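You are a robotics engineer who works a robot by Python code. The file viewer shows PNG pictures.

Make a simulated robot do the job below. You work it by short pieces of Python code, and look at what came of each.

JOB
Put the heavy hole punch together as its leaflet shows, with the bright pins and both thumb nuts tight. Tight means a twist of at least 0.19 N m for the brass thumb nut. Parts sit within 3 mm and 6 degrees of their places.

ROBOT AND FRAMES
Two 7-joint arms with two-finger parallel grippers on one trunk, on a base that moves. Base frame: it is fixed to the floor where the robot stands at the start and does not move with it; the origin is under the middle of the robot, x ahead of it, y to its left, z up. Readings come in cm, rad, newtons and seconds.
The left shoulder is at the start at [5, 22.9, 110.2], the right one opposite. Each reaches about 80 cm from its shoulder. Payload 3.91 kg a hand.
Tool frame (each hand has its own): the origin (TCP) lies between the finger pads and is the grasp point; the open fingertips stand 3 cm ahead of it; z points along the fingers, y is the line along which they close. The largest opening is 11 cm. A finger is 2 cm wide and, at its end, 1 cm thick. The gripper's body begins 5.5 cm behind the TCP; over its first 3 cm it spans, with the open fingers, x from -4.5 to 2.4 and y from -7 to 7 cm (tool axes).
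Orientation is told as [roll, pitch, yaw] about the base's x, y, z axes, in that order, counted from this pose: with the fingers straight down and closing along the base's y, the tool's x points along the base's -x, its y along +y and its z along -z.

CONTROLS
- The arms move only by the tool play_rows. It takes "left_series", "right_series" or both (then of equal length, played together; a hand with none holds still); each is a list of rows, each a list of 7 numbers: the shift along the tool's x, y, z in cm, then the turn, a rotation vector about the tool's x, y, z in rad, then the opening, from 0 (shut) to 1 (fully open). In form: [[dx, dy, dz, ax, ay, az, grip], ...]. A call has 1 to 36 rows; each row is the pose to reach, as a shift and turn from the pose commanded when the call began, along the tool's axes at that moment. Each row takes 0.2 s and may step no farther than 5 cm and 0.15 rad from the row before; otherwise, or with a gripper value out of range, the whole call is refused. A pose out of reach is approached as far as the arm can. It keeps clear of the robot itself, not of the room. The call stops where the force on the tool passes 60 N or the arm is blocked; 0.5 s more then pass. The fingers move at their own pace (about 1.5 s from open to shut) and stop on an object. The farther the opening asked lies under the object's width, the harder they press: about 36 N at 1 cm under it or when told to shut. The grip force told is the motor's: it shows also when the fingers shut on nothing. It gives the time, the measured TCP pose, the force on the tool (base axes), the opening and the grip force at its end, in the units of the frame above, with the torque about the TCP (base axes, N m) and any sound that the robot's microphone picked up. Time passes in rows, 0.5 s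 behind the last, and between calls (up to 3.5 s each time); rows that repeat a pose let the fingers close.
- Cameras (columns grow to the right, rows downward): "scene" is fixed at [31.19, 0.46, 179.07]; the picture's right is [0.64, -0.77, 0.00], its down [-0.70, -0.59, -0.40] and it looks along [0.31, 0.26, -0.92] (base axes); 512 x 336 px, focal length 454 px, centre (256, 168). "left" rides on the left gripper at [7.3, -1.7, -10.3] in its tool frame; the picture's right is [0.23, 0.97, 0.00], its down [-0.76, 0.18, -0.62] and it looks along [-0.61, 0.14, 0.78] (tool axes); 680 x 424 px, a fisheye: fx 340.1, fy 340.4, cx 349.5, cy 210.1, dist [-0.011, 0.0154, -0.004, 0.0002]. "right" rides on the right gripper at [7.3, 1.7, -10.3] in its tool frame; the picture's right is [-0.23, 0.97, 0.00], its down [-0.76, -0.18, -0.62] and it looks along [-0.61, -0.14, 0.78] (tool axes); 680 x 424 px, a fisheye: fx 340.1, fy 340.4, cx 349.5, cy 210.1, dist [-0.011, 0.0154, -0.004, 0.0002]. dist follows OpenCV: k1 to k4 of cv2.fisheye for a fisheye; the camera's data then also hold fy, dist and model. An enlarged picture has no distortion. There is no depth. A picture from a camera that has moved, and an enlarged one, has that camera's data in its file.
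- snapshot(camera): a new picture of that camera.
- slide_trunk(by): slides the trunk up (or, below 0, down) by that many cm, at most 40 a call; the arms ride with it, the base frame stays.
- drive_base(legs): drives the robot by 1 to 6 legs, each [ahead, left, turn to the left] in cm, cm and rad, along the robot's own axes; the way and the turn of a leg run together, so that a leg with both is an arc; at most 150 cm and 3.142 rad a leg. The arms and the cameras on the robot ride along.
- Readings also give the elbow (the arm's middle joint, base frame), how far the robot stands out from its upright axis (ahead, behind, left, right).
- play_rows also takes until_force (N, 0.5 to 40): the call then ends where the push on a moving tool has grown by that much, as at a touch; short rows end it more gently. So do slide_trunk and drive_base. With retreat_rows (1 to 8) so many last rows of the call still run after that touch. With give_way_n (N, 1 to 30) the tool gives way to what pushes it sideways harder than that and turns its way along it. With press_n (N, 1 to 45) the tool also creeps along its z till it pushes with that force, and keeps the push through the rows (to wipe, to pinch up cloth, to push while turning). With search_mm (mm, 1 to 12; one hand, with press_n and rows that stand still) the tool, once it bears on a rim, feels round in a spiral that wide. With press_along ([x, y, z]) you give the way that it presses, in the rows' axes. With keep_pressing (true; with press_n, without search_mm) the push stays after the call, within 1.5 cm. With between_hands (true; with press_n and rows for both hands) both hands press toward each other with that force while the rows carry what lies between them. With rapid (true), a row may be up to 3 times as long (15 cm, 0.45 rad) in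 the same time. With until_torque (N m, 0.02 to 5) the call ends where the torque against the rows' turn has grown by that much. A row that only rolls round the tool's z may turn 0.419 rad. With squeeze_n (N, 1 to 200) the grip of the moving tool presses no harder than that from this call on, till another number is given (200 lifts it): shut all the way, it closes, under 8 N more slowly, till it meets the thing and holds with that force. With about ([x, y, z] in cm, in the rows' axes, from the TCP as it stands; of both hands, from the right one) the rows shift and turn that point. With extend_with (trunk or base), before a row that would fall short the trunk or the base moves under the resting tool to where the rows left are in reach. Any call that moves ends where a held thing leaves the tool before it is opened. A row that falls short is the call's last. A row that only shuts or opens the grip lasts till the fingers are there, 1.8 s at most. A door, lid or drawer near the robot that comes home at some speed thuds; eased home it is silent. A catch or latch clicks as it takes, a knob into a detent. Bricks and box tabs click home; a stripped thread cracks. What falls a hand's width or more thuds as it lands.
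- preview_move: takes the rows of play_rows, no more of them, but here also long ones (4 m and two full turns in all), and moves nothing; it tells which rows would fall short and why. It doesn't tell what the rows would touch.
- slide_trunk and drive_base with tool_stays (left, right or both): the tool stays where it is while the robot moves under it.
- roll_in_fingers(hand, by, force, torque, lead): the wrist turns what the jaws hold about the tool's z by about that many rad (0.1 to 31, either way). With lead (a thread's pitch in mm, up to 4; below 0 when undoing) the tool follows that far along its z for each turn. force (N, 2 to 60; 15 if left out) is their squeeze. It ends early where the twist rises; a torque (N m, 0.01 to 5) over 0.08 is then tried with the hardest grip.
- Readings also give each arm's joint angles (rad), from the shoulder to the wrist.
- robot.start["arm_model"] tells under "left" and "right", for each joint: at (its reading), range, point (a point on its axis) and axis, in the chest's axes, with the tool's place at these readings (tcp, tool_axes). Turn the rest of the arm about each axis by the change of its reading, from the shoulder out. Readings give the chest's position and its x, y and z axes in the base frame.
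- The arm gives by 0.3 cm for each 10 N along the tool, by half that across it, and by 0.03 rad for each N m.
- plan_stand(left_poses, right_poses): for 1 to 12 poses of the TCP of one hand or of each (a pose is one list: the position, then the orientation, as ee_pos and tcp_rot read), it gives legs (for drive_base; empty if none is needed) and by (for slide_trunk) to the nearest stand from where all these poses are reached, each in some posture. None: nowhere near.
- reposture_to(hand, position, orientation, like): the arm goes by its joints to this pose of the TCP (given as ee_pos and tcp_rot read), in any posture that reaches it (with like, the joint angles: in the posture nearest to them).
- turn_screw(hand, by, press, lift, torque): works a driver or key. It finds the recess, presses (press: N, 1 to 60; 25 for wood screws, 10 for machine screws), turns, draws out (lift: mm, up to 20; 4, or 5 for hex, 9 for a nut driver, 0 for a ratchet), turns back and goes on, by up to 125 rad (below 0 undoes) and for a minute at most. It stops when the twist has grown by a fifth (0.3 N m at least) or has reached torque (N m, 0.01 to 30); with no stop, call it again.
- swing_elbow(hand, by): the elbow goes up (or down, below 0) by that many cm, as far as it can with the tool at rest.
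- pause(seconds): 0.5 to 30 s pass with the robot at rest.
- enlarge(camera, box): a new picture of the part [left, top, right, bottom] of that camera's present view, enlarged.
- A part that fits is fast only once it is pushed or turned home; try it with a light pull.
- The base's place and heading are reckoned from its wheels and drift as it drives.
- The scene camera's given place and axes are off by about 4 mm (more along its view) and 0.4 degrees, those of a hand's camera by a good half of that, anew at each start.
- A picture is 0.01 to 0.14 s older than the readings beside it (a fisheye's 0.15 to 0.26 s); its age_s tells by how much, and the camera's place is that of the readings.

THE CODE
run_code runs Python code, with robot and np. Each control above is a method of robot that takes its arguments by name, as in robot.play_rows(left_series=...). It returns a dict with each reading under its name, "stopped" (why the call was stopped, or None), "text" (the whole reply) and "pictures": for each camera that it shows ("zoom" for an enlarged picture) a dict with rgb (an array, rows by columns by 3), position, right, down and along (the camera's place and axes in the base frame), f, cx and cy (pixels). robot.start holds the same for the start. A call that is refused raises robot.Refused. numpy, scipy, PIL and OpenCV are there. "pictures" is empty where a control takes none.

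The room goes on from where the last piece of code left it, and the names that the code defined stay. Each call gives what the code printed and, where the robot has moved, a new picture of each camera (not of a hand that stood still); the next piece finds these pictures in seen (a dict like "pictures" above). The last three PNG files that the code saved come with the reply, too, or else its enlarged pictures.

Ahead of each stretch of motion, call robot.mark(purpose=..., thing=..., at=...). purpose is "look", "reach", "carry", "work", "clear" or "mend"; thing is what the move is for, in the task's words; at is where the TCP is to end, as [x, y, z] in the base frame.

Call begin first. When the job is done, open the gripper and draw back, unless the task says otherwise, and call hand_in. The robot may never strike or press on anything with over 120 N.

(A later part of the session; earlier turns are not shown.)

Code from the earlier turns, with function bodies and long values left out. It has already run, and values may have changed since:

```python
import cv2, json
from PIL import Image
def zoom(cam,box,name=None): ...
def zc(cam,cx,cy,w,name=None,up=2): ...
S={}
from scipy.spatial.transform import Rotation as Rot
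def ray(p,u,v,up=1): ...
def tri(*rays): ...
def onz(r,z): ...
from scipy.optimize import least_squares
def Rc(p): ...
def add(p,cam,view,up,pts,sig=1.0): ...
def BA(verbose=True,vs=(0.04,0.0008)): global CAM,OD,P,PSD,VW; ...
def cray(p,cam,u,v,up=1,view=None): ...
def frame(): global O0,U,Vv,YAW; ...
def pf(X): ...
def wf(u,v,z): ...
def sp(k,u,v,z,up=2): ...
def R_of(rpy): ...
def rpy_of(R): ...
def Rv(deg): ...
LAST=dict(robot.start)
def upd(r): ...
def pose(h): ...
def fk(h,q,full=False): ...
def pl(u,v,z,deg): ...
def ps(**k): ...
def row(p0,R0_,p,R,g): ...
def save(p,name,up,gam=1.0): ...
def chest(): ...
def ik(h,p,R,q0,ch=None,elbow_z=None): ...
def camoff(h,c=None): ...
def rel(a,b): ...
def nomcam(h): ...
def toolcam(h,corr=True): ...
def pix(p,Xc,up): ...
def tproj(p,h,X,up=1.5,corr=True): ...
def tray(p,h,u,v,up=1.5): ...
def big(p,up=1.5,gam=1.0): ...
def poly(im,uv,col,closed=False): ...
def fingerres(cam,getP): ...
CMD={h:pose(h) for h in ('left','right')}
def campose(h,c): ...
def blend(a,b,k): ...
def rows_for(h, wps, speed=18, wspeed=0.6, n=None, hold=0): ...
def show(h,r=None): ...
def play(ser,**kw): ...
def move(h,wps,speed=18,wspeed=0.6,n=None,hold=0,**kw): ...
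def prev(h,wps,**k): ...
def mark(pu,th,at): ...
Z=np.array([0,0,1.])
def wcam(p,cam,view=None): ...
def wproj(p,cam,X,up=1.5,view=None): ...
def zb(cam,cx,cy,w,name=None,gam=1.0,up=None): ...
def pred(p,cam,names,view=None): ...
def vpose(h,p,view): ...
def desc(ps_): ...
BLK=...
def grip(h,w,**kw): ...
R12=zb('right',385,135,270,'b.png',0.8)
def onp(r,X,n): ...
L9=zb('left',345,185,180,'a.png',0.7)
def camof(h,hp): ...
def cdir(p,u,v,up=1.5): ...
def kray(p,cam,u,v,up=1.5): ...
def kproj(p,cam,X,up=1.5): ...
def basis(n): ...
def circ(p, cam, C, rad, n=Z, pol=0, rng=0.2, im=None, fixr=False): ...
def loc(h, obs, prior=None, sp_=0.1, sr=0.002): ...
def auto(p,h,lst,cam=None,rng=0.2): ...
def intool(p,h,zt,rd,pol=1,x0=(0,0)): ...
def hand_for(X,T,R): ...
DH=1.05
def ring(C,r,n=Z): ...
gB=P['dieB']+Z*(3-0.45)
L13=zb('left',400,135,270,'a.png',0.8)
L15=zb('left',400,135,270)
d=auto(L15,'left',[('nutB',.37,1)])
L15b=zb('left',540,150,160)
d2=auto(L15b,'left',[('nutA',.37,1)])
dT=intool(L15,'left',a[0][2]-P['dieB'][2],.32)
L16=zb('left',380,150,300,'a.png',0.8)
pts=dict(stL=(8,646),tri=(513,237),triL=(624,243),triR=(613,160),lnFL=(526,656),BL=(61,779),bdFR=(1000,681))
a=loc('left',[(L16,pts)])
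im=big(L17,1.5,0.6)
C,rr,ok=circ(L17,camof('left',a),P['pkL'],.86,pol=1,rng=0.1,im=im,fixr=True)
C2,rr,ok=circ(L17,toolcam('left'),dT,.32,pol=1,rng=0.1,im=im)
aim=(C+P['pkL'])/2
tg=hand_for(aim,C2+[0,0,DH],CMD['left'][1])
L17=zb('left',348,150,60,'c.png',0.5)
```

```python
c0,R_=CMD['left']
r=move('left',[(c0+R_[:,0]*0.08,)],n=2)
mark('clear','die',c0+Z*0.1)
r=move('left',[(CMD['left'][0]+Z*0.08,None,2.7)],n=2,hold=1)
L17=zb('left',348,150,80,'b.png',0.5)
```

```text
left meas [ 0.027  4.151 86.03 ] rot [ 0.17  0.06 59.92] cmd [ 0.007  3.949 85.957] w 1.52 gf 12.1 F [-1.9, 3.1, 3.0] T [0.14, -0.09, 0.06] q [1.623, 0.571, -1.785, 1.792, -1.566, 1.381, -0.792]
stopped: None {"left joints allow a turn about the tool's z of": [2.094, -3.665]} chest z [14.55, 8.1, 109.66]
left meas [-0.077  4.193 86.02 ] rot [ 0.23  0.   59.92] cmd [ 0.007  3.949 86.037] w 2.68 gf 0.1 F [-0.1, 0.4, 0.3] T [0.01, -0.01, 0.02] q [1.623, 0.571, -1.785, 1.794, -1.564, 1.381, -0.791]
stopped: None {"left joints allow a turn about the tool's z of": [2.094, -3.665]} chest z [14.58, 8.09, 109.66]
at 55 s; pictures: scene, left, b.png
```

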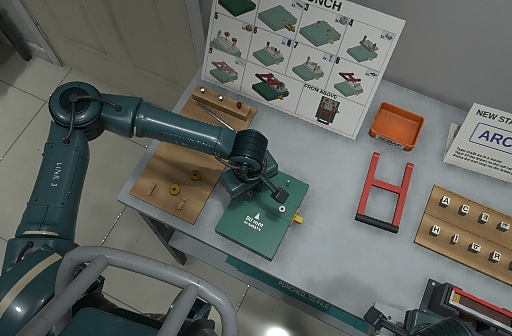

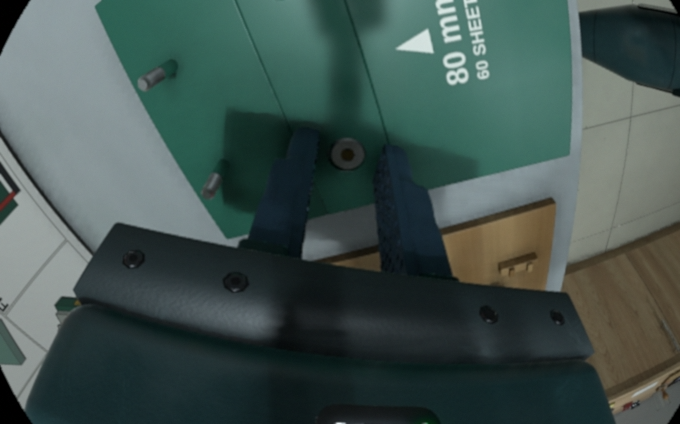

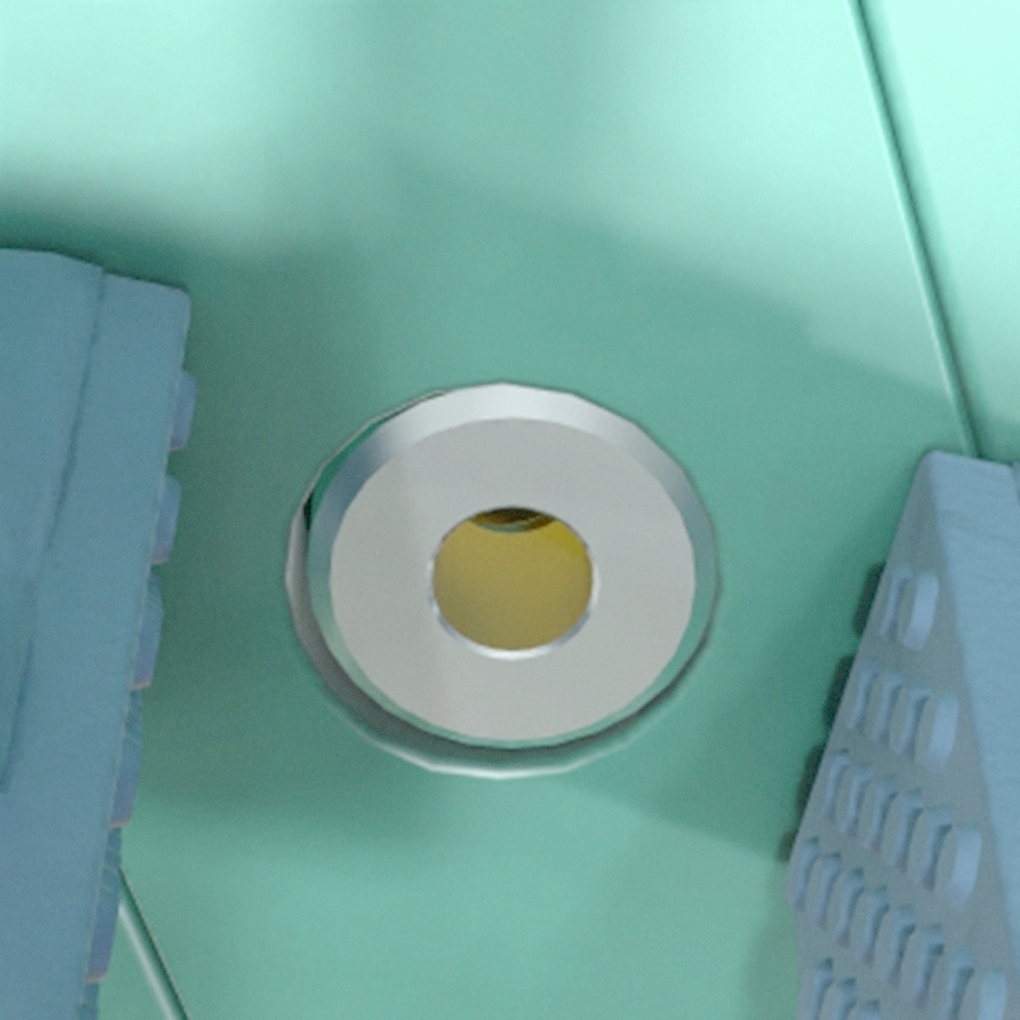

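```python
for uv in [(645,287),(686,290),(760,330),(790,492),(862,522),(900,720),(945,990),(462,245),(330,250),(293,400),(242,400),(197,595),(128,838)]:
    print(uv,onp(tray(L9,'left',*uv),np.array([1.,0,0]),np.array([1.,0,0])))
R13=zb('right',385,135,270,'a.png',0.8)
print(np.abs(R13['rgb'].astype(float)-R12['rgb']).mean())
def fit_tool(h,p,model,pts,T0,sr=0.01):
    t,Rt=toolcam(h);L=[(np.array(model[n]),cdir(p,*uv)) for n,uv in pts.items()]
    def T(x): return T0[0]+x[:3],Rot.from_rotvec(x[3:]).as_matrix()@T0[1]
    def f(x):
        o,R=T(x);r=[x[:3]/1.0,x[3:]/sr]
        for X,d in L: e=Rt.T@(o+R@X-t);r.append((e/np.linalg.norm(e)-d)/0.0012)
        return np.concatenate(r)
    s=least_squares(f,np.zeros(6),x_scale=[.1]*3+[.002]*3,loss='soft_l1',f_scale=2);print('fit',T(s.x)[0],np.degrees(s.x[3:]),np.linalg.norm(s.fun[6:].reshape(-1,3),axis=1).round(1));return T(s.x)
bpts=dict(s1=(254,413.5),s2=(397,907),f1=(89,302),h1=(719.5,386.5),h2=(725,724),c1=(905,58),c2=(846,844),barRi=(551,924),earL=(459,273))
TB=fit_tool('right',R13,BLK,bpts,(np.array([0,-0.5,1.77]),np.array([[0,1,0],[1,0,0],[0,0,-1.]])))
for n in ('h1','h2','s1','s2'): 
    X=TB[0]+TB[1]@BLK[n];print(n,X,circ(R13,toolcam('right'),X,0.36 if n[0]=='h' else 0.78,pol=0,rng=0.08))
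print(pf(P['stL']),pf(P['stR']))
```

```text
(645, 287) [1.    0.713 2.863]
(686, 290) [1.    1.052 2.961]
(760, 330) [1.    1.616 2.54 ]
(790, 492) [1.    1.593 0.255]
(862, 522) [1.    2.073 0.054]
(900, 720) [ 1.     1.996 -2.005]
(945, 990) [ 1.     1.883 -4.065]
(462, 245) [ 1.    -0.742  2.925]
(330, 250) [ 1.    -1.72   2.385]
(293, 400) [ 1.    -1.764  0.19 ]
(242, 400) [ 1.    -2.078  0.071]
(197, 595) [ 1.    -2.058 -2.012]
(128, 838) [ 1.    -2.098 -3.918]
1.9670898212226067
fit [ 0.009 -0.501  1.824] [-0.096 -0.048 -0.073] [1.  0.8 1.2 1.1 0.8 0.5 0.8 0.6 0.1]
h1 [2.592 5.091 3.229] (array([2.61 , 5.078, 3.229]), np.float64(0.358), 64)
h2 [-2.608  5.118  3.225] (array([-2.599,  5.087,  3.225]), np.float64(0.342), 65)
s1 [ 4.008 -0.504  1.827] (array([ 3.998, -0.504,  1.827]), np.float64(0.769), 69)
s2 [-3.99  -0.499  1.82 ] (array([-4.  , -0.51,  1.82]), np.float64(0.754), 48)
[ 5.633  2.585 85.309] [ 5.611 -2.587 85.313]
at 55 s; pictures: a.png
```

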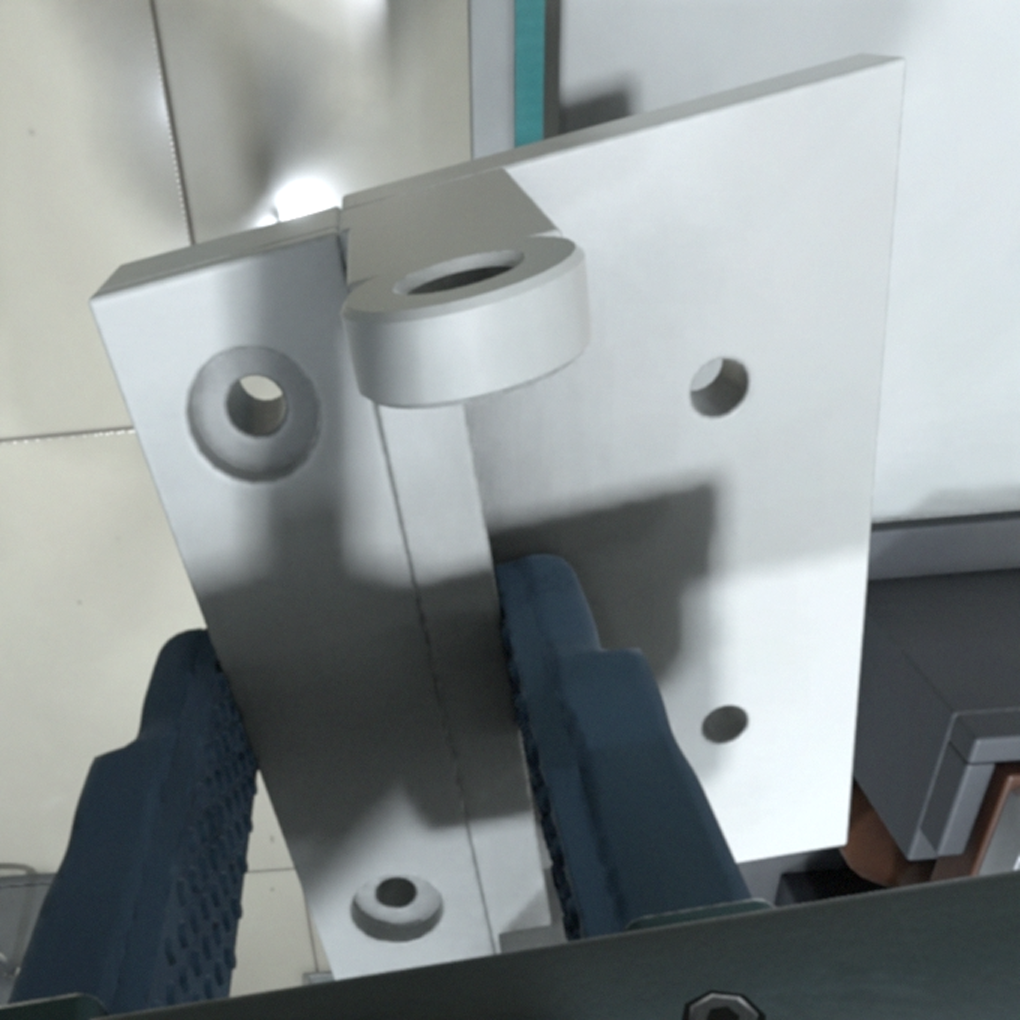

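```python
hT=np.array([0.0,5.09,3.227]);sm=(P['stL']+P['stR'])/2
tb=hand_for(sm,hT,Rv(-90));tb[2]=P['pkL'][2]+4.33
gN=P['nutA']+Z*(3.1-0.85)
rl=rows_for('left',[(wf(-0.3,5,88.8),),(wf(-6,18,89),Rv(88),3.8),(gN+Z*2.6,Rv(95),3.8)],speed=14)
rr_=rows_for('right',[(wf(-1.5,-4,94),Rv(-89)),(tb+Z*3.05,Rv(-90))],speed=15)
n=max(len(rl),len(rr_));print(len(rl),len(rr_));rl+=[rl[-1]]*(n-len(rl));rr_+=[rr_[-1]]*(n-len(rr_))
print(robot.preview_move(left_series=rl,right_series=rr_)['text'])
mark('carry','guide block',tb)
r=play({'left':rl,'right':rr_})
R14=zb('right',345,170,340,'a.png',0.8);pred(R14,'right',['pkR','pkL','stR','stL','tri','triL','triR','lnRL','lnFL','BR','BL','FL','FR'])
S['b4']=zb('scene',276,190,85,'b.png')
```

```text
10 16
every row is in reach
left meas [-7.12  19.817 86.85 ] rot [ 0.    0.23 94.98] cmd [-6.971 19.808 87.003] w 3.7 gf 0.1 F [-0.1, 0.6, -0.1] T [0.02, 0.02, -0.04] q [1.663, 1.171, -1.813, 2.206, -1.635, 1.419, -0.363]
right meas [ 0.639 -0.072 90.15 ] rot [  0.06   0.   -89.97] cmd [ 0.532 -0.001 90.237] w 3.77 gf 36.1 F [0.8, 0.2, -4.8] T [-0.06, 0.09, -0.02] q [1.667, 0.017, -1.714, 1.356, -1.447, 1.454, -0.335]
stopped: None {"left joints allow a turn about the tool's z of": [2.618, -3.316], "right joints allow a turn about the tool's z of": [3.316, -2.618]} chest z [14.58, 8.11, 109.63]
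{'pkR': (552, 582), 'pkL': (469, 261), 'stR': (793, 543), 'stL': (786, 298), 'tri': (388, 472), 'triL': (324, 464), 'triR': (339, 503), 'lnRL': (530, 57), 'lnFL': (326, 117), 'BR': (862, 614), 'BL': (879, -48), 'FL': (-99, 242), 'FR': (223, 729)}
at 59 s; pictures: scene, right, left, a.png, b.png
```

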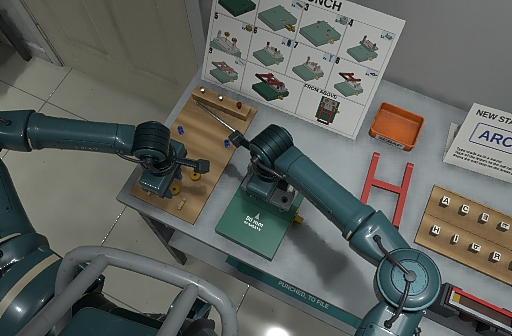

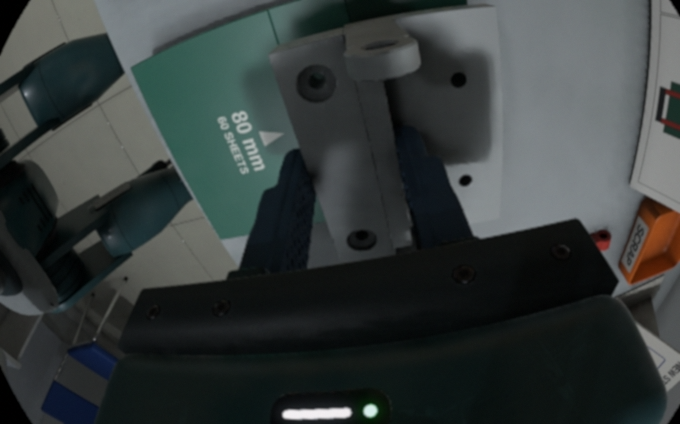

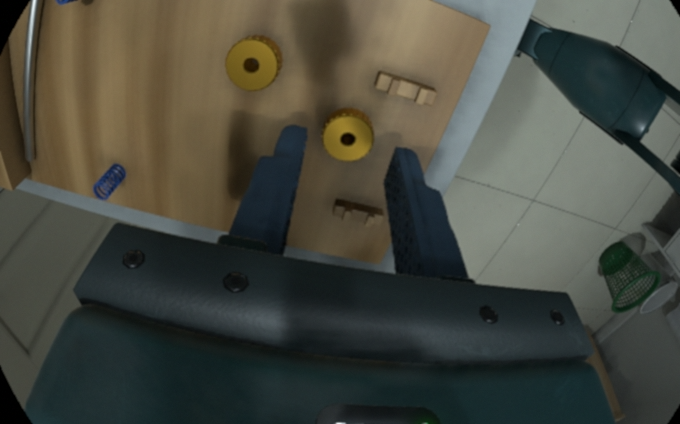

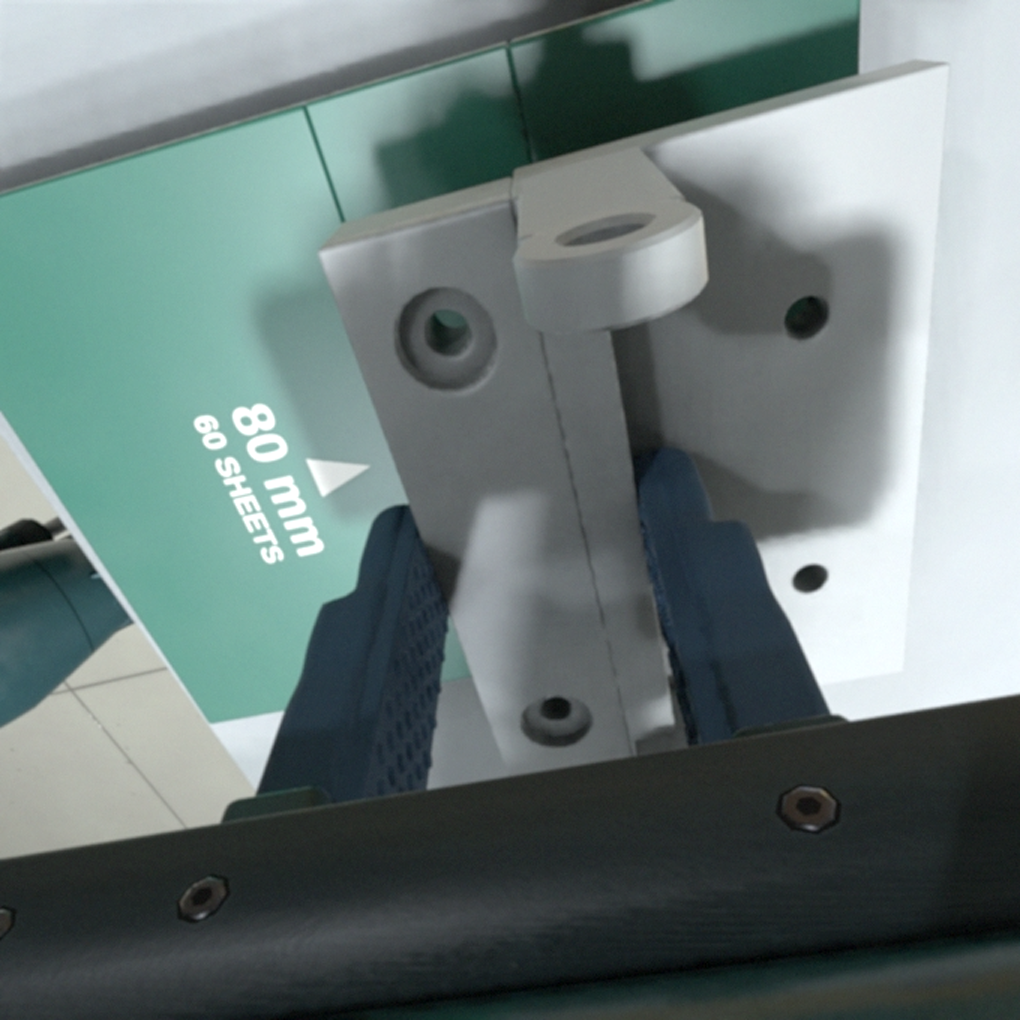

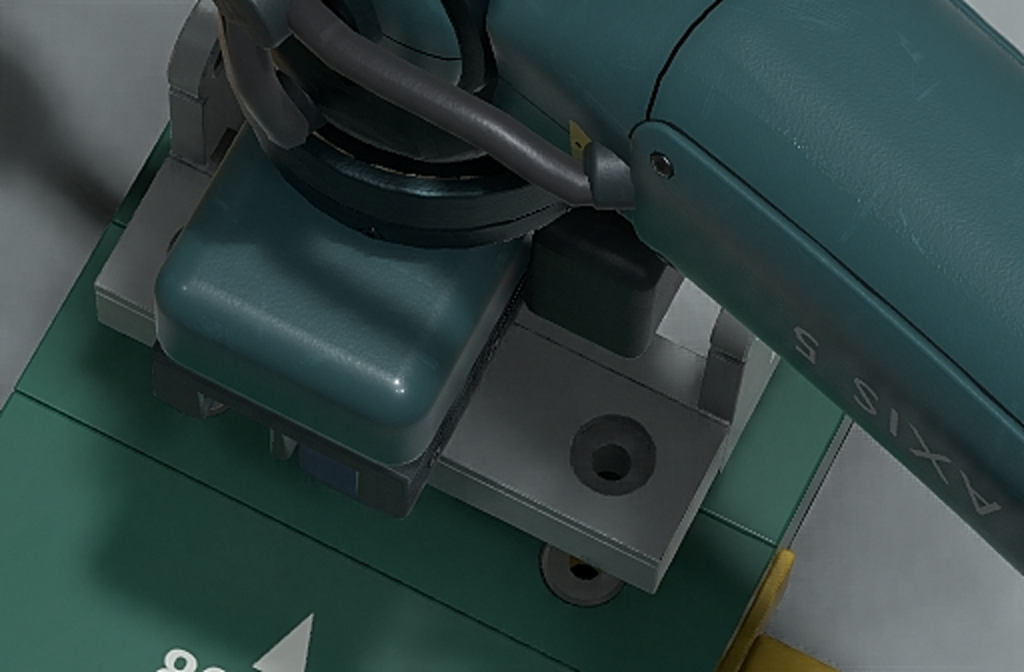

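```python
pts=dict(tri=(371,466),triL=(306,458),triR=(322,498),lnRL=(508,42),lnFL=(304,106),FR=(210,724))
R15=zb('right',135,70,60,'a.png',0.8);pred(R15,'right',['FL'])
a=loc('right',[(R14,pts)],sp_=0.3)
for n in ('h1','h2','s1','s2','f1','f2'): print(n,pf(a[0]+a[1]@(TB[0]+TB[1]@BLK[n])))
zt=(a[0]+a[1]@TB[0])[2]
print('rear edge',pf(onz(kray(R14,camof('right',a),859,40),P['BL'][2])),pf(P['BL']))
print('scene: s2',pf(circ(S['b4'],wcam(S['b4'],'scene'),sp('b4',612,455,zt),0.77,pol=1,rng=0.08)[0]),'f2',pf(sp('b4',660,563,zt)),'f1',pf(sp('b4',95,283,zt)))
print(desc(campose('right',R14)))
```

```text
{'FL': (568, 556)}
loc (array([ 0.809, -0.147, 90.022]), array([ -0.01,  -0.01, -90.08])) res [0.4 0.1 1.  1.  0.5 1. ] cmd [ 0.532 -0.001 90.237]
h1 [ 5.903  2.437 86.791]
h2 [ 5.922 -2.763 86.797]
s1 [ 0.31   3.862 88.195]
s2 [ 0.304 -4.137 88.203]
f1 [-1.057  5.417 88.19 ]
f2 [-1.07  -5.702 88.204]
rear edge [ 7.919  5.599 82.857] [ 7.901  6.968 82.857]
scene: s2 [ 0.343 -4.066 88.199] f2 [-1.059 -5.68  88.199] f1 [-1.052  5.514 88.199]
(array([ 0.479,  0.105, 90.047]), array([ -0.  ,   0.02, -90.12]))
at 59 s; pictures: a.png
```

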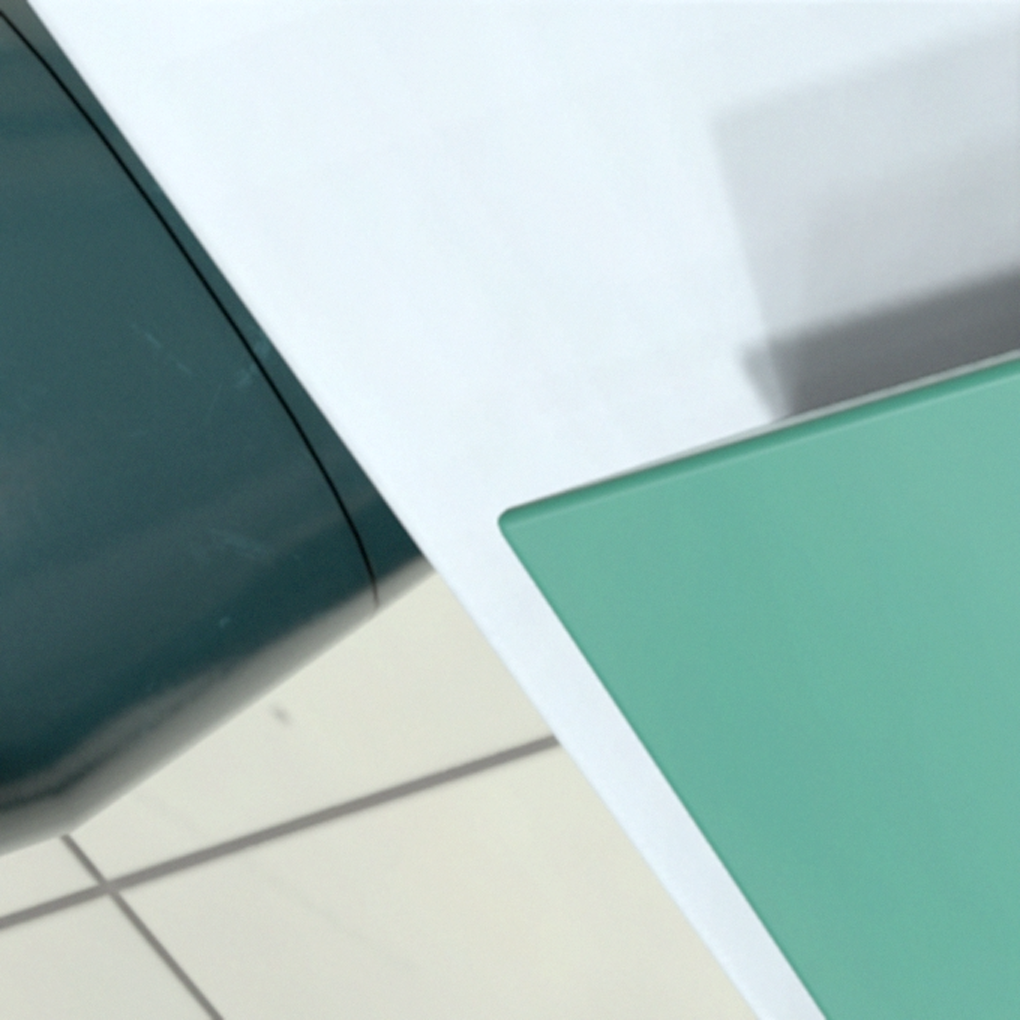

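```python
a=loc('right',[(R14,pts),(R15,dict(FL=(493,517)))],sp_=0.3)
CMD['right']=(a[0],blend(CMD['right'],a,0.5)[1])
r=move('right',[(a[0]-0.29*U+0.13*Vv-0.12*Z,Rv(-90))],n=3)
def track(p_old,p_new,pts,up=1.5,w=14,s=25):
    A_=cv2.cvtColor(p_old['rgb'],cv2.COLOR_RGB2GRAY).astype(np.float32);B_=cv2.cvtColor(p_new['rgb'],cv2.COLOR_RGB2GRAY).astype(np.float32);out={}
    for n,(u,v) in pts.items():
        c=((u+.5)/up-.5,(v+.5)/up-.5);T=cv2.getRectSubPix(A_,(2*w+1,2*w+1),c);W=cv2.getRectSubPix(B_,(2*(w+s)+1,)*2,c)
        M=cv2.matchTemplate(W,T,cv2.TM_CCOEFF_NORMED);j,i=np.unravel_index(M.argmax(),M.shape)
        if M.max()<0.8 or min(i,j)==0 or max(i,j)==2*s: print('lost',n);continue
        dx=0.5*(M[j,i-1]-M[j,i+1])/(M[j,i-1]-2*M[j,i]+M[j,i+1]);dy=0.5*(M[j-1,i]-M[j+1,i])/(M[j-1,i]-2*M[j,i]+M[j+1,i])
        out[n]=(u+(i+dx-s)*up,v+(j+dy-s)*up)
    return out
R16=zb('right',345,170,340);R17=zb('right',135,70,60)
pts2=track(R14,R16,pts);fl2=track(R15,R17,dict(FL=(493,517)),s=60)
a=loc('right',[(R16,pts2),(R17,fl2)],prior=CMD['right'],sp_=0.3)
for n in ('h1','h2','s1','s2'): print(n,pf(a[0]+a[1]@(TB[0]+TB[1]@BLK[n])))
S['b4']=zb('scene',276,190,85);X=a[0]+a[1]@(TB[0]+TB[1]@BLK['s2'])
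print('scene: s2',pf(circ(S['b4'],wcam(S['b4'],'scene'),X,0.77,pol=1,rng=0.16)[0]))
```

```text
loc (array([ 0.822, -0.14 , 90.088]), array([ -0.05,   0.06, -90.04])) res [0.9 0.7 1.6 1.4 0.2 0.3 1. ] cmd [ 0.532 -0.001 90.237]
right meas [ 0.357 -0.054 89.93 ] rot [  0.06   0.   -89.97] cmd [ 0.532 -0.01  89.968] w 3.77 gf 35.6 F [-0.2, -0.4, -4.3] T [-0.01, 0.05, -0.01] q [1.667, 0.019, -1.714, 1.365, -1.447, 1.452, -0.326]
stopped: None {"right joints allow a turn about the tool's z of": [3.316, -2.618]} chest z [14.58, 8.11, 109.63]
loc (array([ 0.625, -0.033, 90.021]), array([ -0.06,   0.07, -89.99])) res [3.5 0.3 1.3 1.6 0.1 0.5 1.3] cmd [ 0.532 -0.01  89.968]
h1 [ 5.712  2.564 86.79 ]
h2 [ 5.74  -2.636 86.787]
s1 [ 0.118  3.977 88.2  ]
s2 [ 0.126 -4.021 88.197]
scene: s2 [ 0.091 -3.98  88.197]
at 60 s; pictures: scene, 155_zoom.png, 156_zoom.png, 157_zoom.png
```

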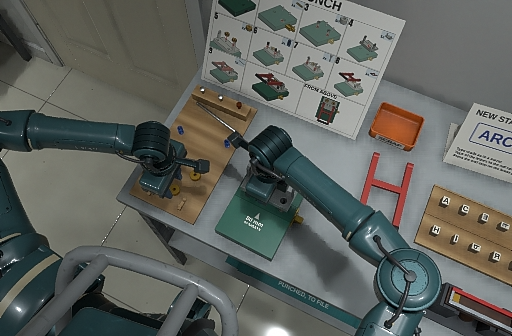

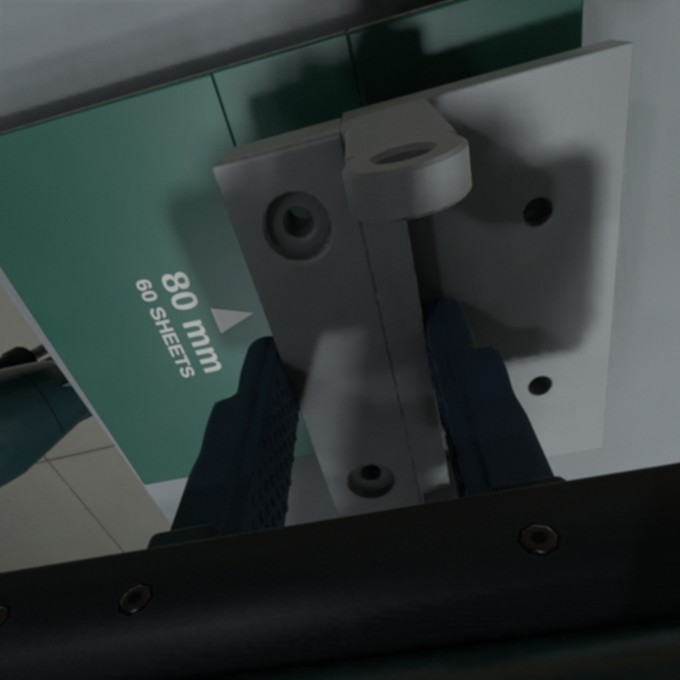

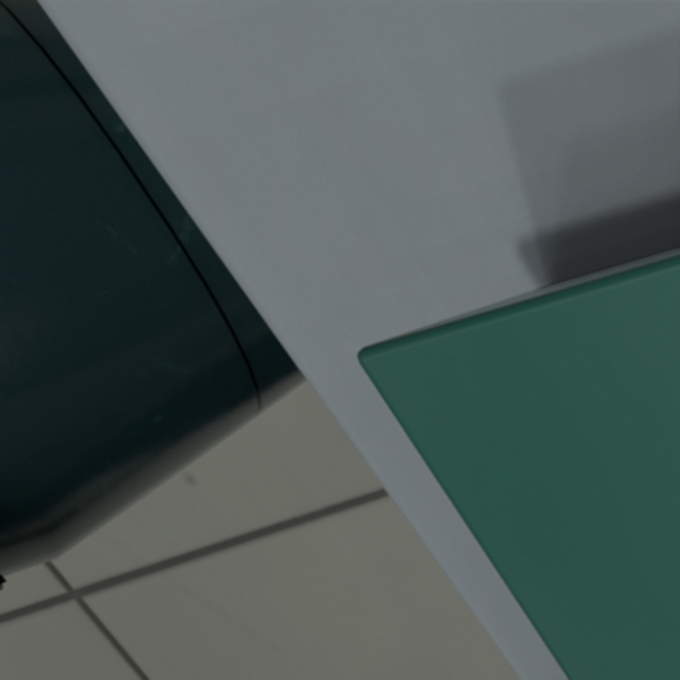

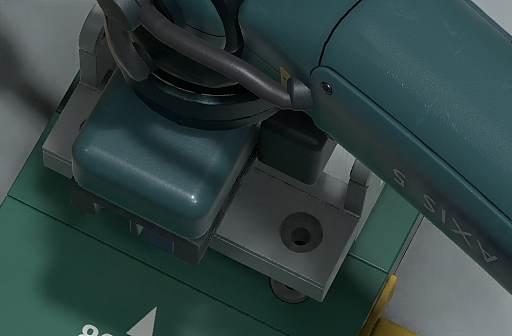

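```python
def nopic(): Image.fromarray(np.zeros((8,8,3),np.uint8)).save('n.png')
CMD['right']=(a[0],CMD['right'][1]);c0=a[0]-0.08*U+0.01*Vv
r=move('right',[(c0-0.2*Z,),(c0-3.1*Z,)],speed=1.5,until_force=11)
R16=zb('right',345,170,340,'a.png',0.8)
```

```text
right meas [ 0.289  0.011 89.49 ] rot [  0.29  -0.11 -90.08] cmd [ 0.289  0.011 89.49 ] w 3.77 gf 36.5 F [1.4, -0.1, -6.2] T [-0.05, 0.09, 0.02] q [1.66, 0.016, -1.723, 1.37, -1.461, 1.442, -0.314]
stopped: stopped in row 7 (right hand): the force on the tool changed by as much as was asked; the commanded pose now lies on the row's line, as far along as the tool got {"right joints allow a turn about the tool's z of": [3.316, -2.618], 'stopped in row 7 (right hand)': "the force on the tool changed by as much as was asked; the commanded pose now lies on the row's line, as far along as the tool got"} chest z [14.6, 8.11, 109.62]
at 62 s; pictures: scene, right, a.png
```

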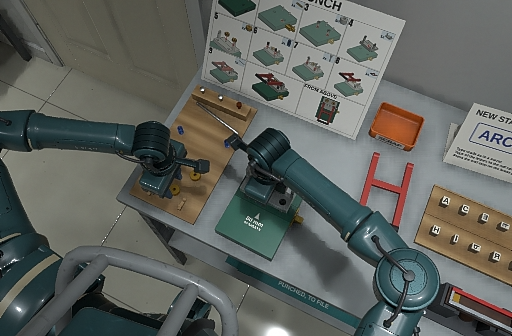

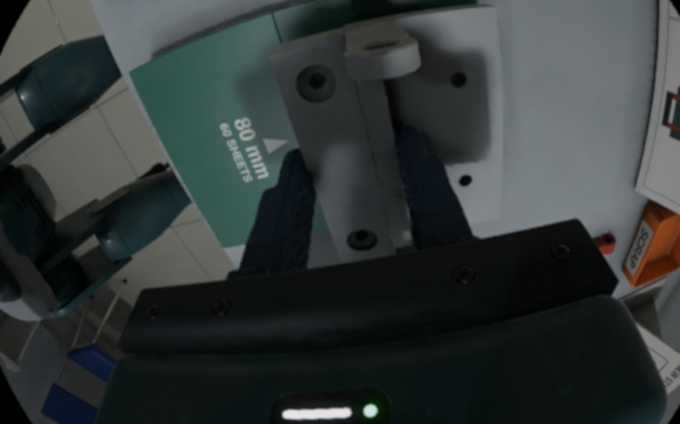

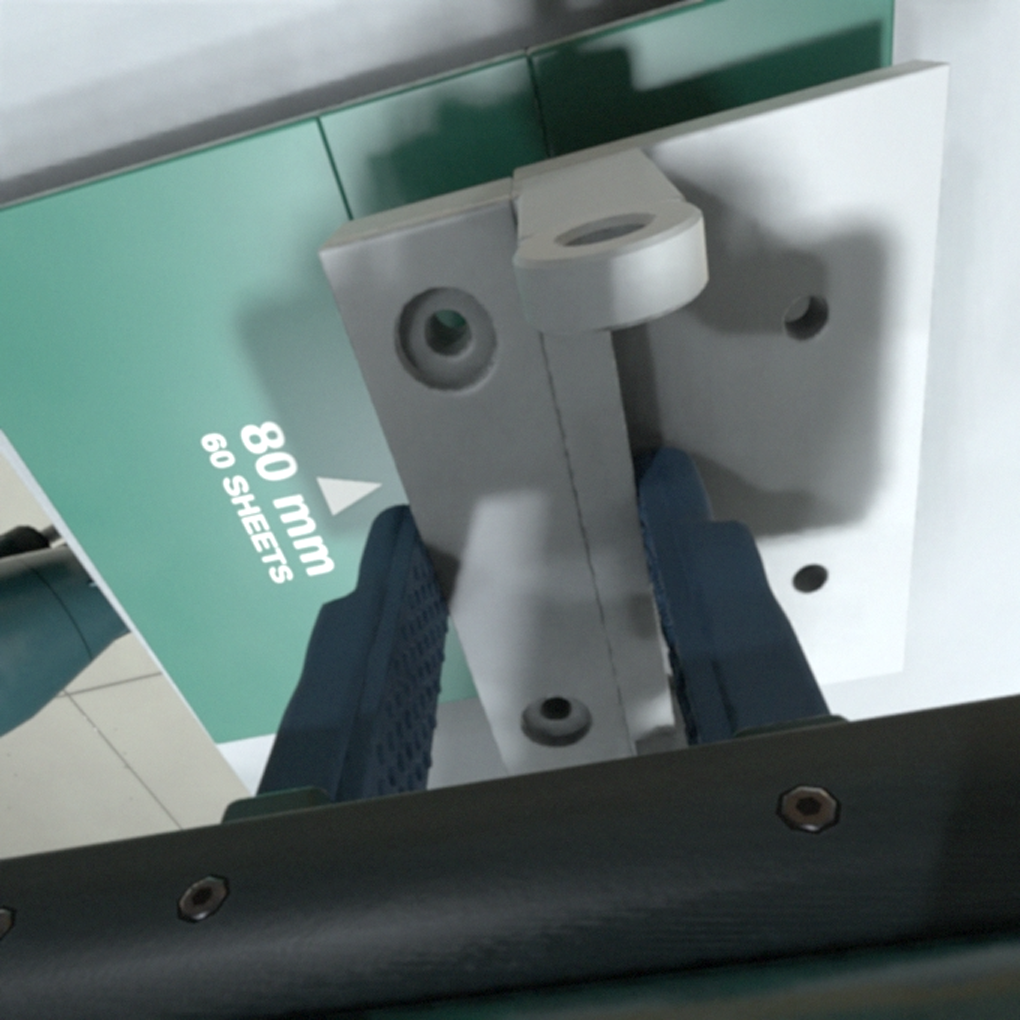

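```python
R17=zb('right',135,70,60)
pts3=dict(tri=(382,484),triL=(315,476),triR=(332,517),lnRL=(526,50),lnFL=(317,117),FR=(217,745));fl3=track(R15,R17,dict(FL=(493,517)),s=70)
a=loc('right',[(R16,pts3),(R17,fl3)],prior=blend(a,pose('right'),0.5),sp_=0.5)
for n in ('h1','h2','s1','s2'): print(n,pf(a[0]+a[1]@(TB[0]+TB[1]@(BLK[n]-[0,0,1.1*(n[0]=='h')]))))
print('rear edge',pf(onz(kray(R16,camof('right',a),893,35),P['BL'][2])))
S['b4']=zb('scene',276,190,85);X=a[0]+a[1]@(TB[0]+TB[1]@BLK['s2'])
print('scene: s2',pf(circ(S['b4'],wcam(S['b4'],'scene'),X,0.77,pol=1,rng=0.16)[0]), track(S['b1'],S['b4'],dict(tri=(313,613),lnFL=(16,390)),up=2))
R18=zb('right',457,79,50);im=big(R18,1.5,0.5)
poly(im,kproj(R18,camof('right',a),ring(P['stL'],0.2)),(255,0,0))
poly(im,kproj(R18,toolcam('right'),ring([2.61,5.078,4.33],0.35)),(255,255,0))
Image.fromarray(im).save('a.png')
```

```text
loc (array([ 0.487,  0.048, 89.367]), array([  0.07,   0.03, -90.12])) res [0.8 0.7 1.7 2.2 0.5 1.3 0.8] cmd [ 0.289  0.011 89.49 ]
h1 [ 5.591  2.631 85.046]
h2 [ 5.607 -2.569 85.047]
s1 [-0.007  4.058 87.542]
s2 [-0.017 -3.94  87.544]
rear edge [ 7.958  5.792 82.857]
scene: s2 [-0.031 -3.885 87.544] {'tri': (np.float64(312.9954736013897), np.float64(613.1100527495146)), 'lnFL': (np.float64(15.975019125267863), np.float64(390.0214540977031))}
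at 62 s; pictures: a.png
```

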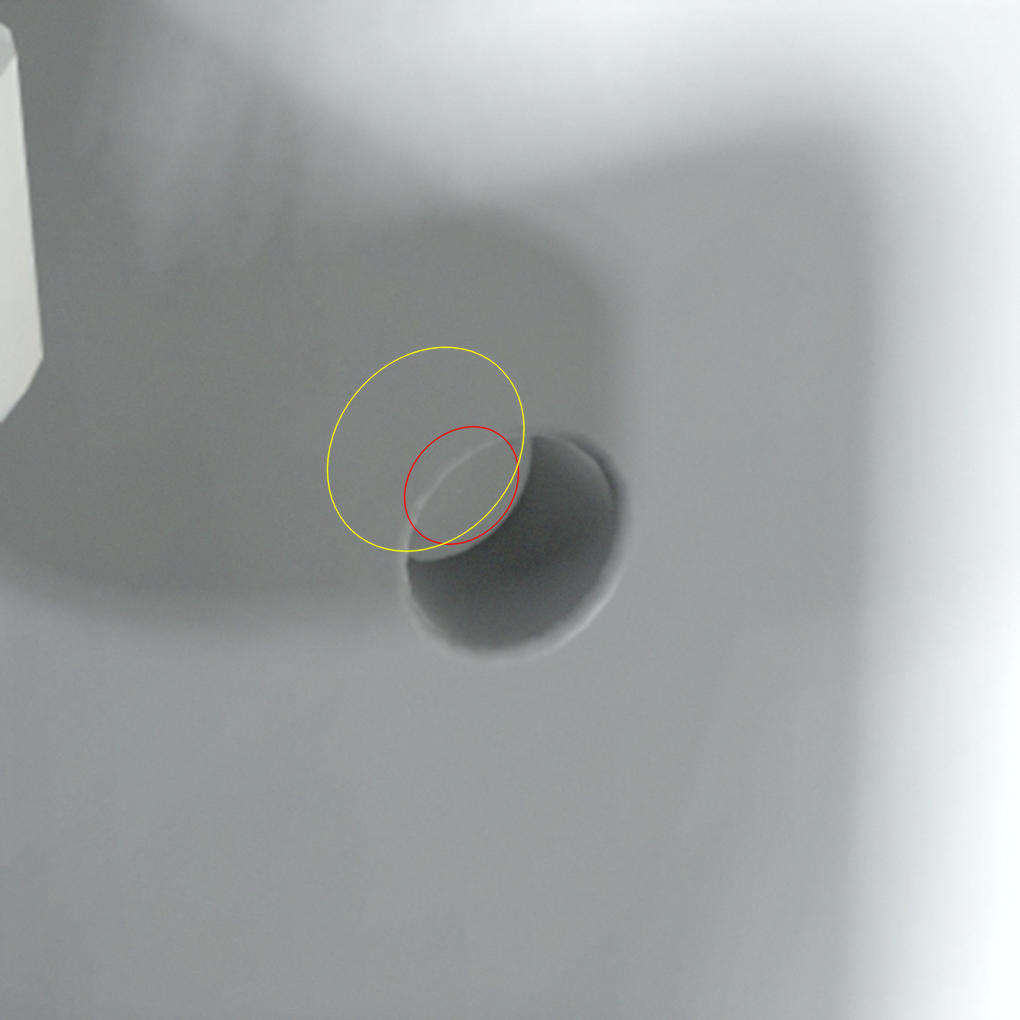

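```python
CMD['right']=(a[0]+0.08*Z,Rv(-90.05));c0=CMD['right'][0]+0.04*U-0.07*Vv
r=move('right',[(c0,),(c0-2.5*Z,)],speed=1.5,until_force=12)
R16=zb('right',345,170,340,'a.png',0.8)
```

```text
right meas [ 0.463 -0.035 87.36 ] rot [  0.17   0.11 -89.97] cmd [ 0.527 -0.022 86.947] w 3.77 gf 36.0 F [1.2, 1.7, -2.6] T [-0.04, -0.07, 0.1] q [1.621, 0.016, -1.747, 1.365, -1.487, 1.407, -0.319]
stopped: None {"right joints allow a turn about the tool's z of": [3.316, -2.618]} chest z [14.57, 8.1, 109.64]
at 64 s; pictures: scene, right, a.png
```

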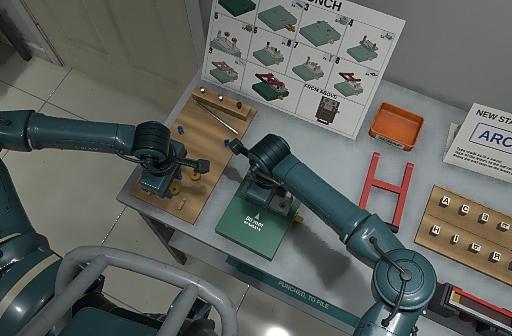

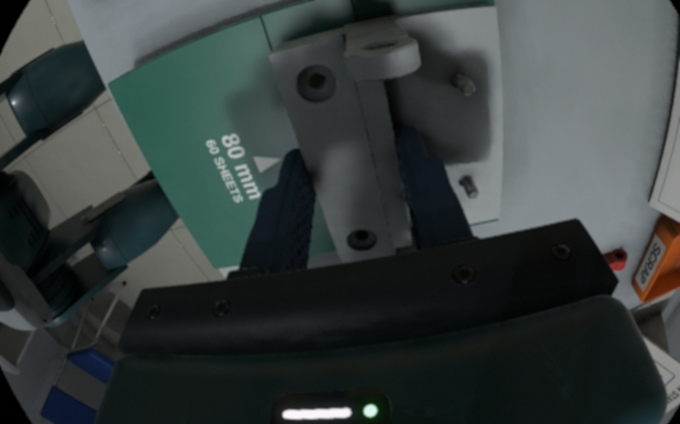

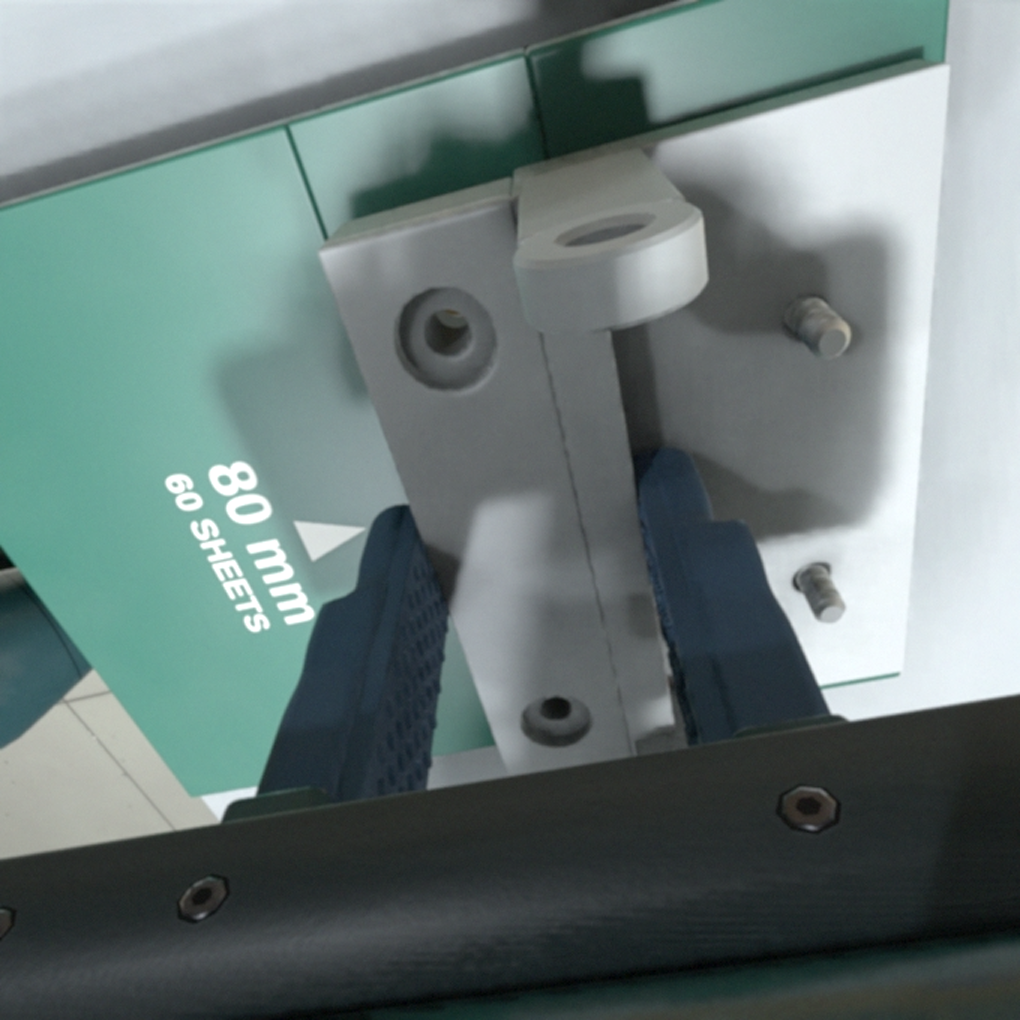

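```python
pts4=dict(tri=(368,529),triL=(293,520),triR=(313,563),lnRL=(526,50),lnFL=(287,125),FR=(191,798),stL=(832,343),stR=(831,614))
a=loc('right',[(R16,pts4)],prior=pose('right'),sp_=0.5)
c0=CMD['right'][0]
r=move('right',[(c0-0.5*Z+0.02*Vv,)],speed=0.8,until_force=10)
R19=zb('right',345,170,340)
pts5=track(R16,R19,pts4);a=loc('right',[(R19,pts5)],prior=pose('right'),sp_=0.5)
for n in ('h1','h2','s1','s2'): print(n,pf(a[0]+a[1]@(TB[0]+TB[1]@(BLK[n]))))
nopic()
```

```text
loc (array([ 0.485, -0.015, 87.215]), array([  0.16,   0.1 , -90.09])) res [1.  0.4 1.5 2.1 0.7 1.1 0.8 0.3] cmd [ 0.527 -0.022 86.947]
right meas [ 0.465 -0.026 87.36 ] rot [  0.     0.   -90.08] cmd [ 0.465 -0.026 87.36 ] w 3.77 gf 36.2 F [0.9, -0.3, -2.0] T [0.13, 0.04, -0.01] q [1.621, 0.014, -1.747, 1.361, -1.485, 1.41, -0.323]
stopped: stopped in row 5 (right hand): the force on the tool changed by as much as was asked; the commanded pose now lies on the row's line, as far along as the tool got {"right joints allow a turn about the tool's z of": [3.316, -2.618], 'stopped in row 5 (right hand)': "the force on the tool changed by as much as was asked; the commanded pose now lies on the row's line, as far along as the tool got"} chest z [14.57, 8.1, 109.62]
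loc (array([ 0.485, -0.021, 87.191]), array([  0.01,   0.  , -90.12])) res [1.  0.3 1.4 1.8 1.3 0.3 0.9 0.5] cmd [ 0.465 -0.026 87.36 ]
h1 [ 5.582  2.56  83.963]
h2 [ 5.598 -2.64  83.967]
s1 [-0.01   3.988 85.364]
s2 [-0.021 -4.01  85.371]
at 66 s; pictures: scene, n.png
```

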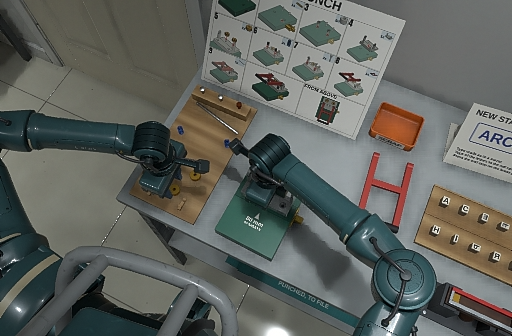

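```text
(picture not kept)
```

```python
H=cv2.getPerspectiveTransform(np.float32([[160,452],[819,336],[911,635],[428,827]]),np.float32([[7.93,-6.94],[-10.92,-6.94],[-10.92,6.94],[7.93,6.94]]))
for n,uv in dict(hR=(884,381),hL=(938,580),rodR=(411,415),rodL=(596,757),nutR=(356,565),nutL=(442,700),cb1=(649,472),cb2=(693,462),eyeR=(410,484),eyeL=(547,721)).items(): print(n,cv2.perspectiveTransform(np.float32([[uv]]),H)[0,0])
# finished view: affine fit
X3=np.array([[-10.92,6.94,82.86],[-10.92,-6.94,82.86],[7.93,-6.94,82.86],[-10.92,-6.94,79.9],[7.93,-6.94,79.9],[-10.92,6.94,79.9],[2.4,-6.78,88.76],[-1.37,-5.57,85.37],[7.57,-5.57,83.96]])
x2=np.array([[201,316],[457,524],[786,437],[445,581],[768,495],[187,373],[717,338],[610,407],[760,394]])
Mx=np.linalg.lstsq(np.c_[X3,np.ones(len(X3))],x2,rcond=None)[0];print(np.abs(np.c_[X3,np.ones(len(X3))]@Mx-x2).max())
for th in (10,15,20,22,25,28): print(th,np.array([2.4-16.05*np.cos(np.radians(th)),-4.75,88.76+16.05*np.sin(np.radians(th)),1])@Mx)
def lean(deg,axis,R): return Rot.from_rotvec(np.radians(deg)*np.array(axis)).as_matrix()@R
def longrows(h,wps):
    p0,R0_=CMD[h];return [row(p0,R0_,p,R,g) for p,R,g in wps]
th=22
for s,ln in ((10.5,48),(13,48)):
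    Rr=lean(-(ln-th),Vv,Rv(-180));g=wf(2.4-s*np.cos(np.radians(th)),0,88.76+s*np.sin(np.radians(th)))-2.3*Rr[:,2]
    rr_=longrows('right',[(wf(0,-10,98),Rv(-130),1),(wf(-8,-10,100),Rr,1),(g,Rr,.86),(g,Rr,.86),(g,Rr,.86),(g,Rr,.86),(g,Rr,.86)])
    l0=CMD['left']
    rl=longrows('left',[(wf(5,18,95),Rv(90),.1),(wf(12,15,95),Rv(90),.1),(wf(12,15,95),Rv(90),.1),(wf(12,-5,96),Rv(90),.1),(wf(5,-19.5,95),Rv(90),.1),(wf(2.4,-19.5,91.6),Rv(90),.1),(wf(2.4,-7,91.6),Rv(90),.1)])
    print(s,pf(g),robot.preview_move(left_series=rl,right_series=rr_)['text'])
```

```text
hR [-13.042  -4.726]
hL [-12.969   4.746]
rodR [ 2.366 -6.731]
rodL [2.51 6.81]
nutR [ 5.601 -2.621]
nutL [5.618 2.577]
cb1 [-3.264 -3.316]
cb2 [-4.805 -3.297]
eyeR [ 3.295 -4.693]
eyeL [3.301 4.669]
1.817419626699234
10 [419.195 325.526]
15 [431.437 296.503]
20 [445.561 267.574]
22 [451.714 256.079]
25 [461.461 238.96 ]
28 [471.803 222.034]
10.5 [-8.344  0.    94.761] every row is in reach
13 [-10.662  -0.     95.697] every row is in reach
at 66 s; pictures: scene
```

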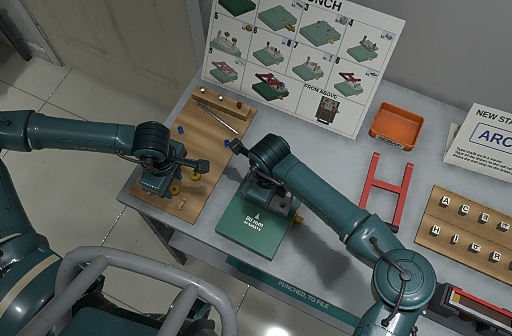

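```python
BP=(a[0]+a[1]@TB[0],a[1]@TB[1])
CMD['right']=a
mark('clear','guide block',wf(4,-24.5,96))
r=grip('right',5.2)
LU=np.cos(np.radians(8.2))*U+np.sin(np.radians(8.2))*Vv;LV=np.cross(Z,LU)
Rlev=lean(-45,LV,Rv(-180+8.2))
wps=[(a[0]+Z*7.5,),(wf(2,-14,97),lean(-20,LV,Rv(-130)),8),(wf(4,-24.5,96),Rlev,11)]
prev('right',wps)
r=move('right',wps,speed=14)
S['b5']=zb('scene',276,188,85,'a.png')
L13=zb('left',300,110,220,'b.png',0.8)
d=auto(L13,'left',[('nutA',.37,1),('nutB',.37,1)])
a=loc('left',[(L13,d)])
```

```text
right meas [ 0.475 -0.028 87.36 ] rot [  0.     0.   -90.08] cmd [ 0.485 -0.021 87.191] w 5.17 gf 0.0 F [-0.7, -0.2, 0.4] T [-0.05, 0.0, 0.02] q [1.62, 0.014, -1.745, 1.36, -1.485, 1.41, -0.323]
stopped: None {'left_mean force': [0.03, 0.22, 0.05], 'right_mean force': [-0.05, -0.03, -0.64], "right joints allow a turn about the tool's z of": [3.316, -2.618]} chest z [14.56, 8.11, 109.63]
18 every row is in reach
right meas [  3.765 -24.451  96.09 ] rot [   0.34   44.75 -171.44] cmd [  4.  -24.5  96. ] w 10.85 gf 0.0 F [0.2, 0.5, 0.4] T [-0.01, 0.01, -0.01] q [1.682, 0.956, -1.703, 2.152, -2.243, 1.101, 1.155]
stopped: None {"right joints allow a turn about the tool's z of": [2.793, -4.538]} chest z [14.56, 8.11, 109.62]
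  nutA [-0.083  0.128  0.   ] 0.377 72 [744.3 716.8]
  nutB [-0.055  0.086  0.   ] 0.352 45 [352.2 391.5]
loc (array([-6.976, 19.759, 86.951]), array([-0.05,  0.09, 95.04])) res [0.9 0.7] cmd [-6.971 19.808 87.003]
at 71 s; pictures: scene, right, a.png, b.png
```

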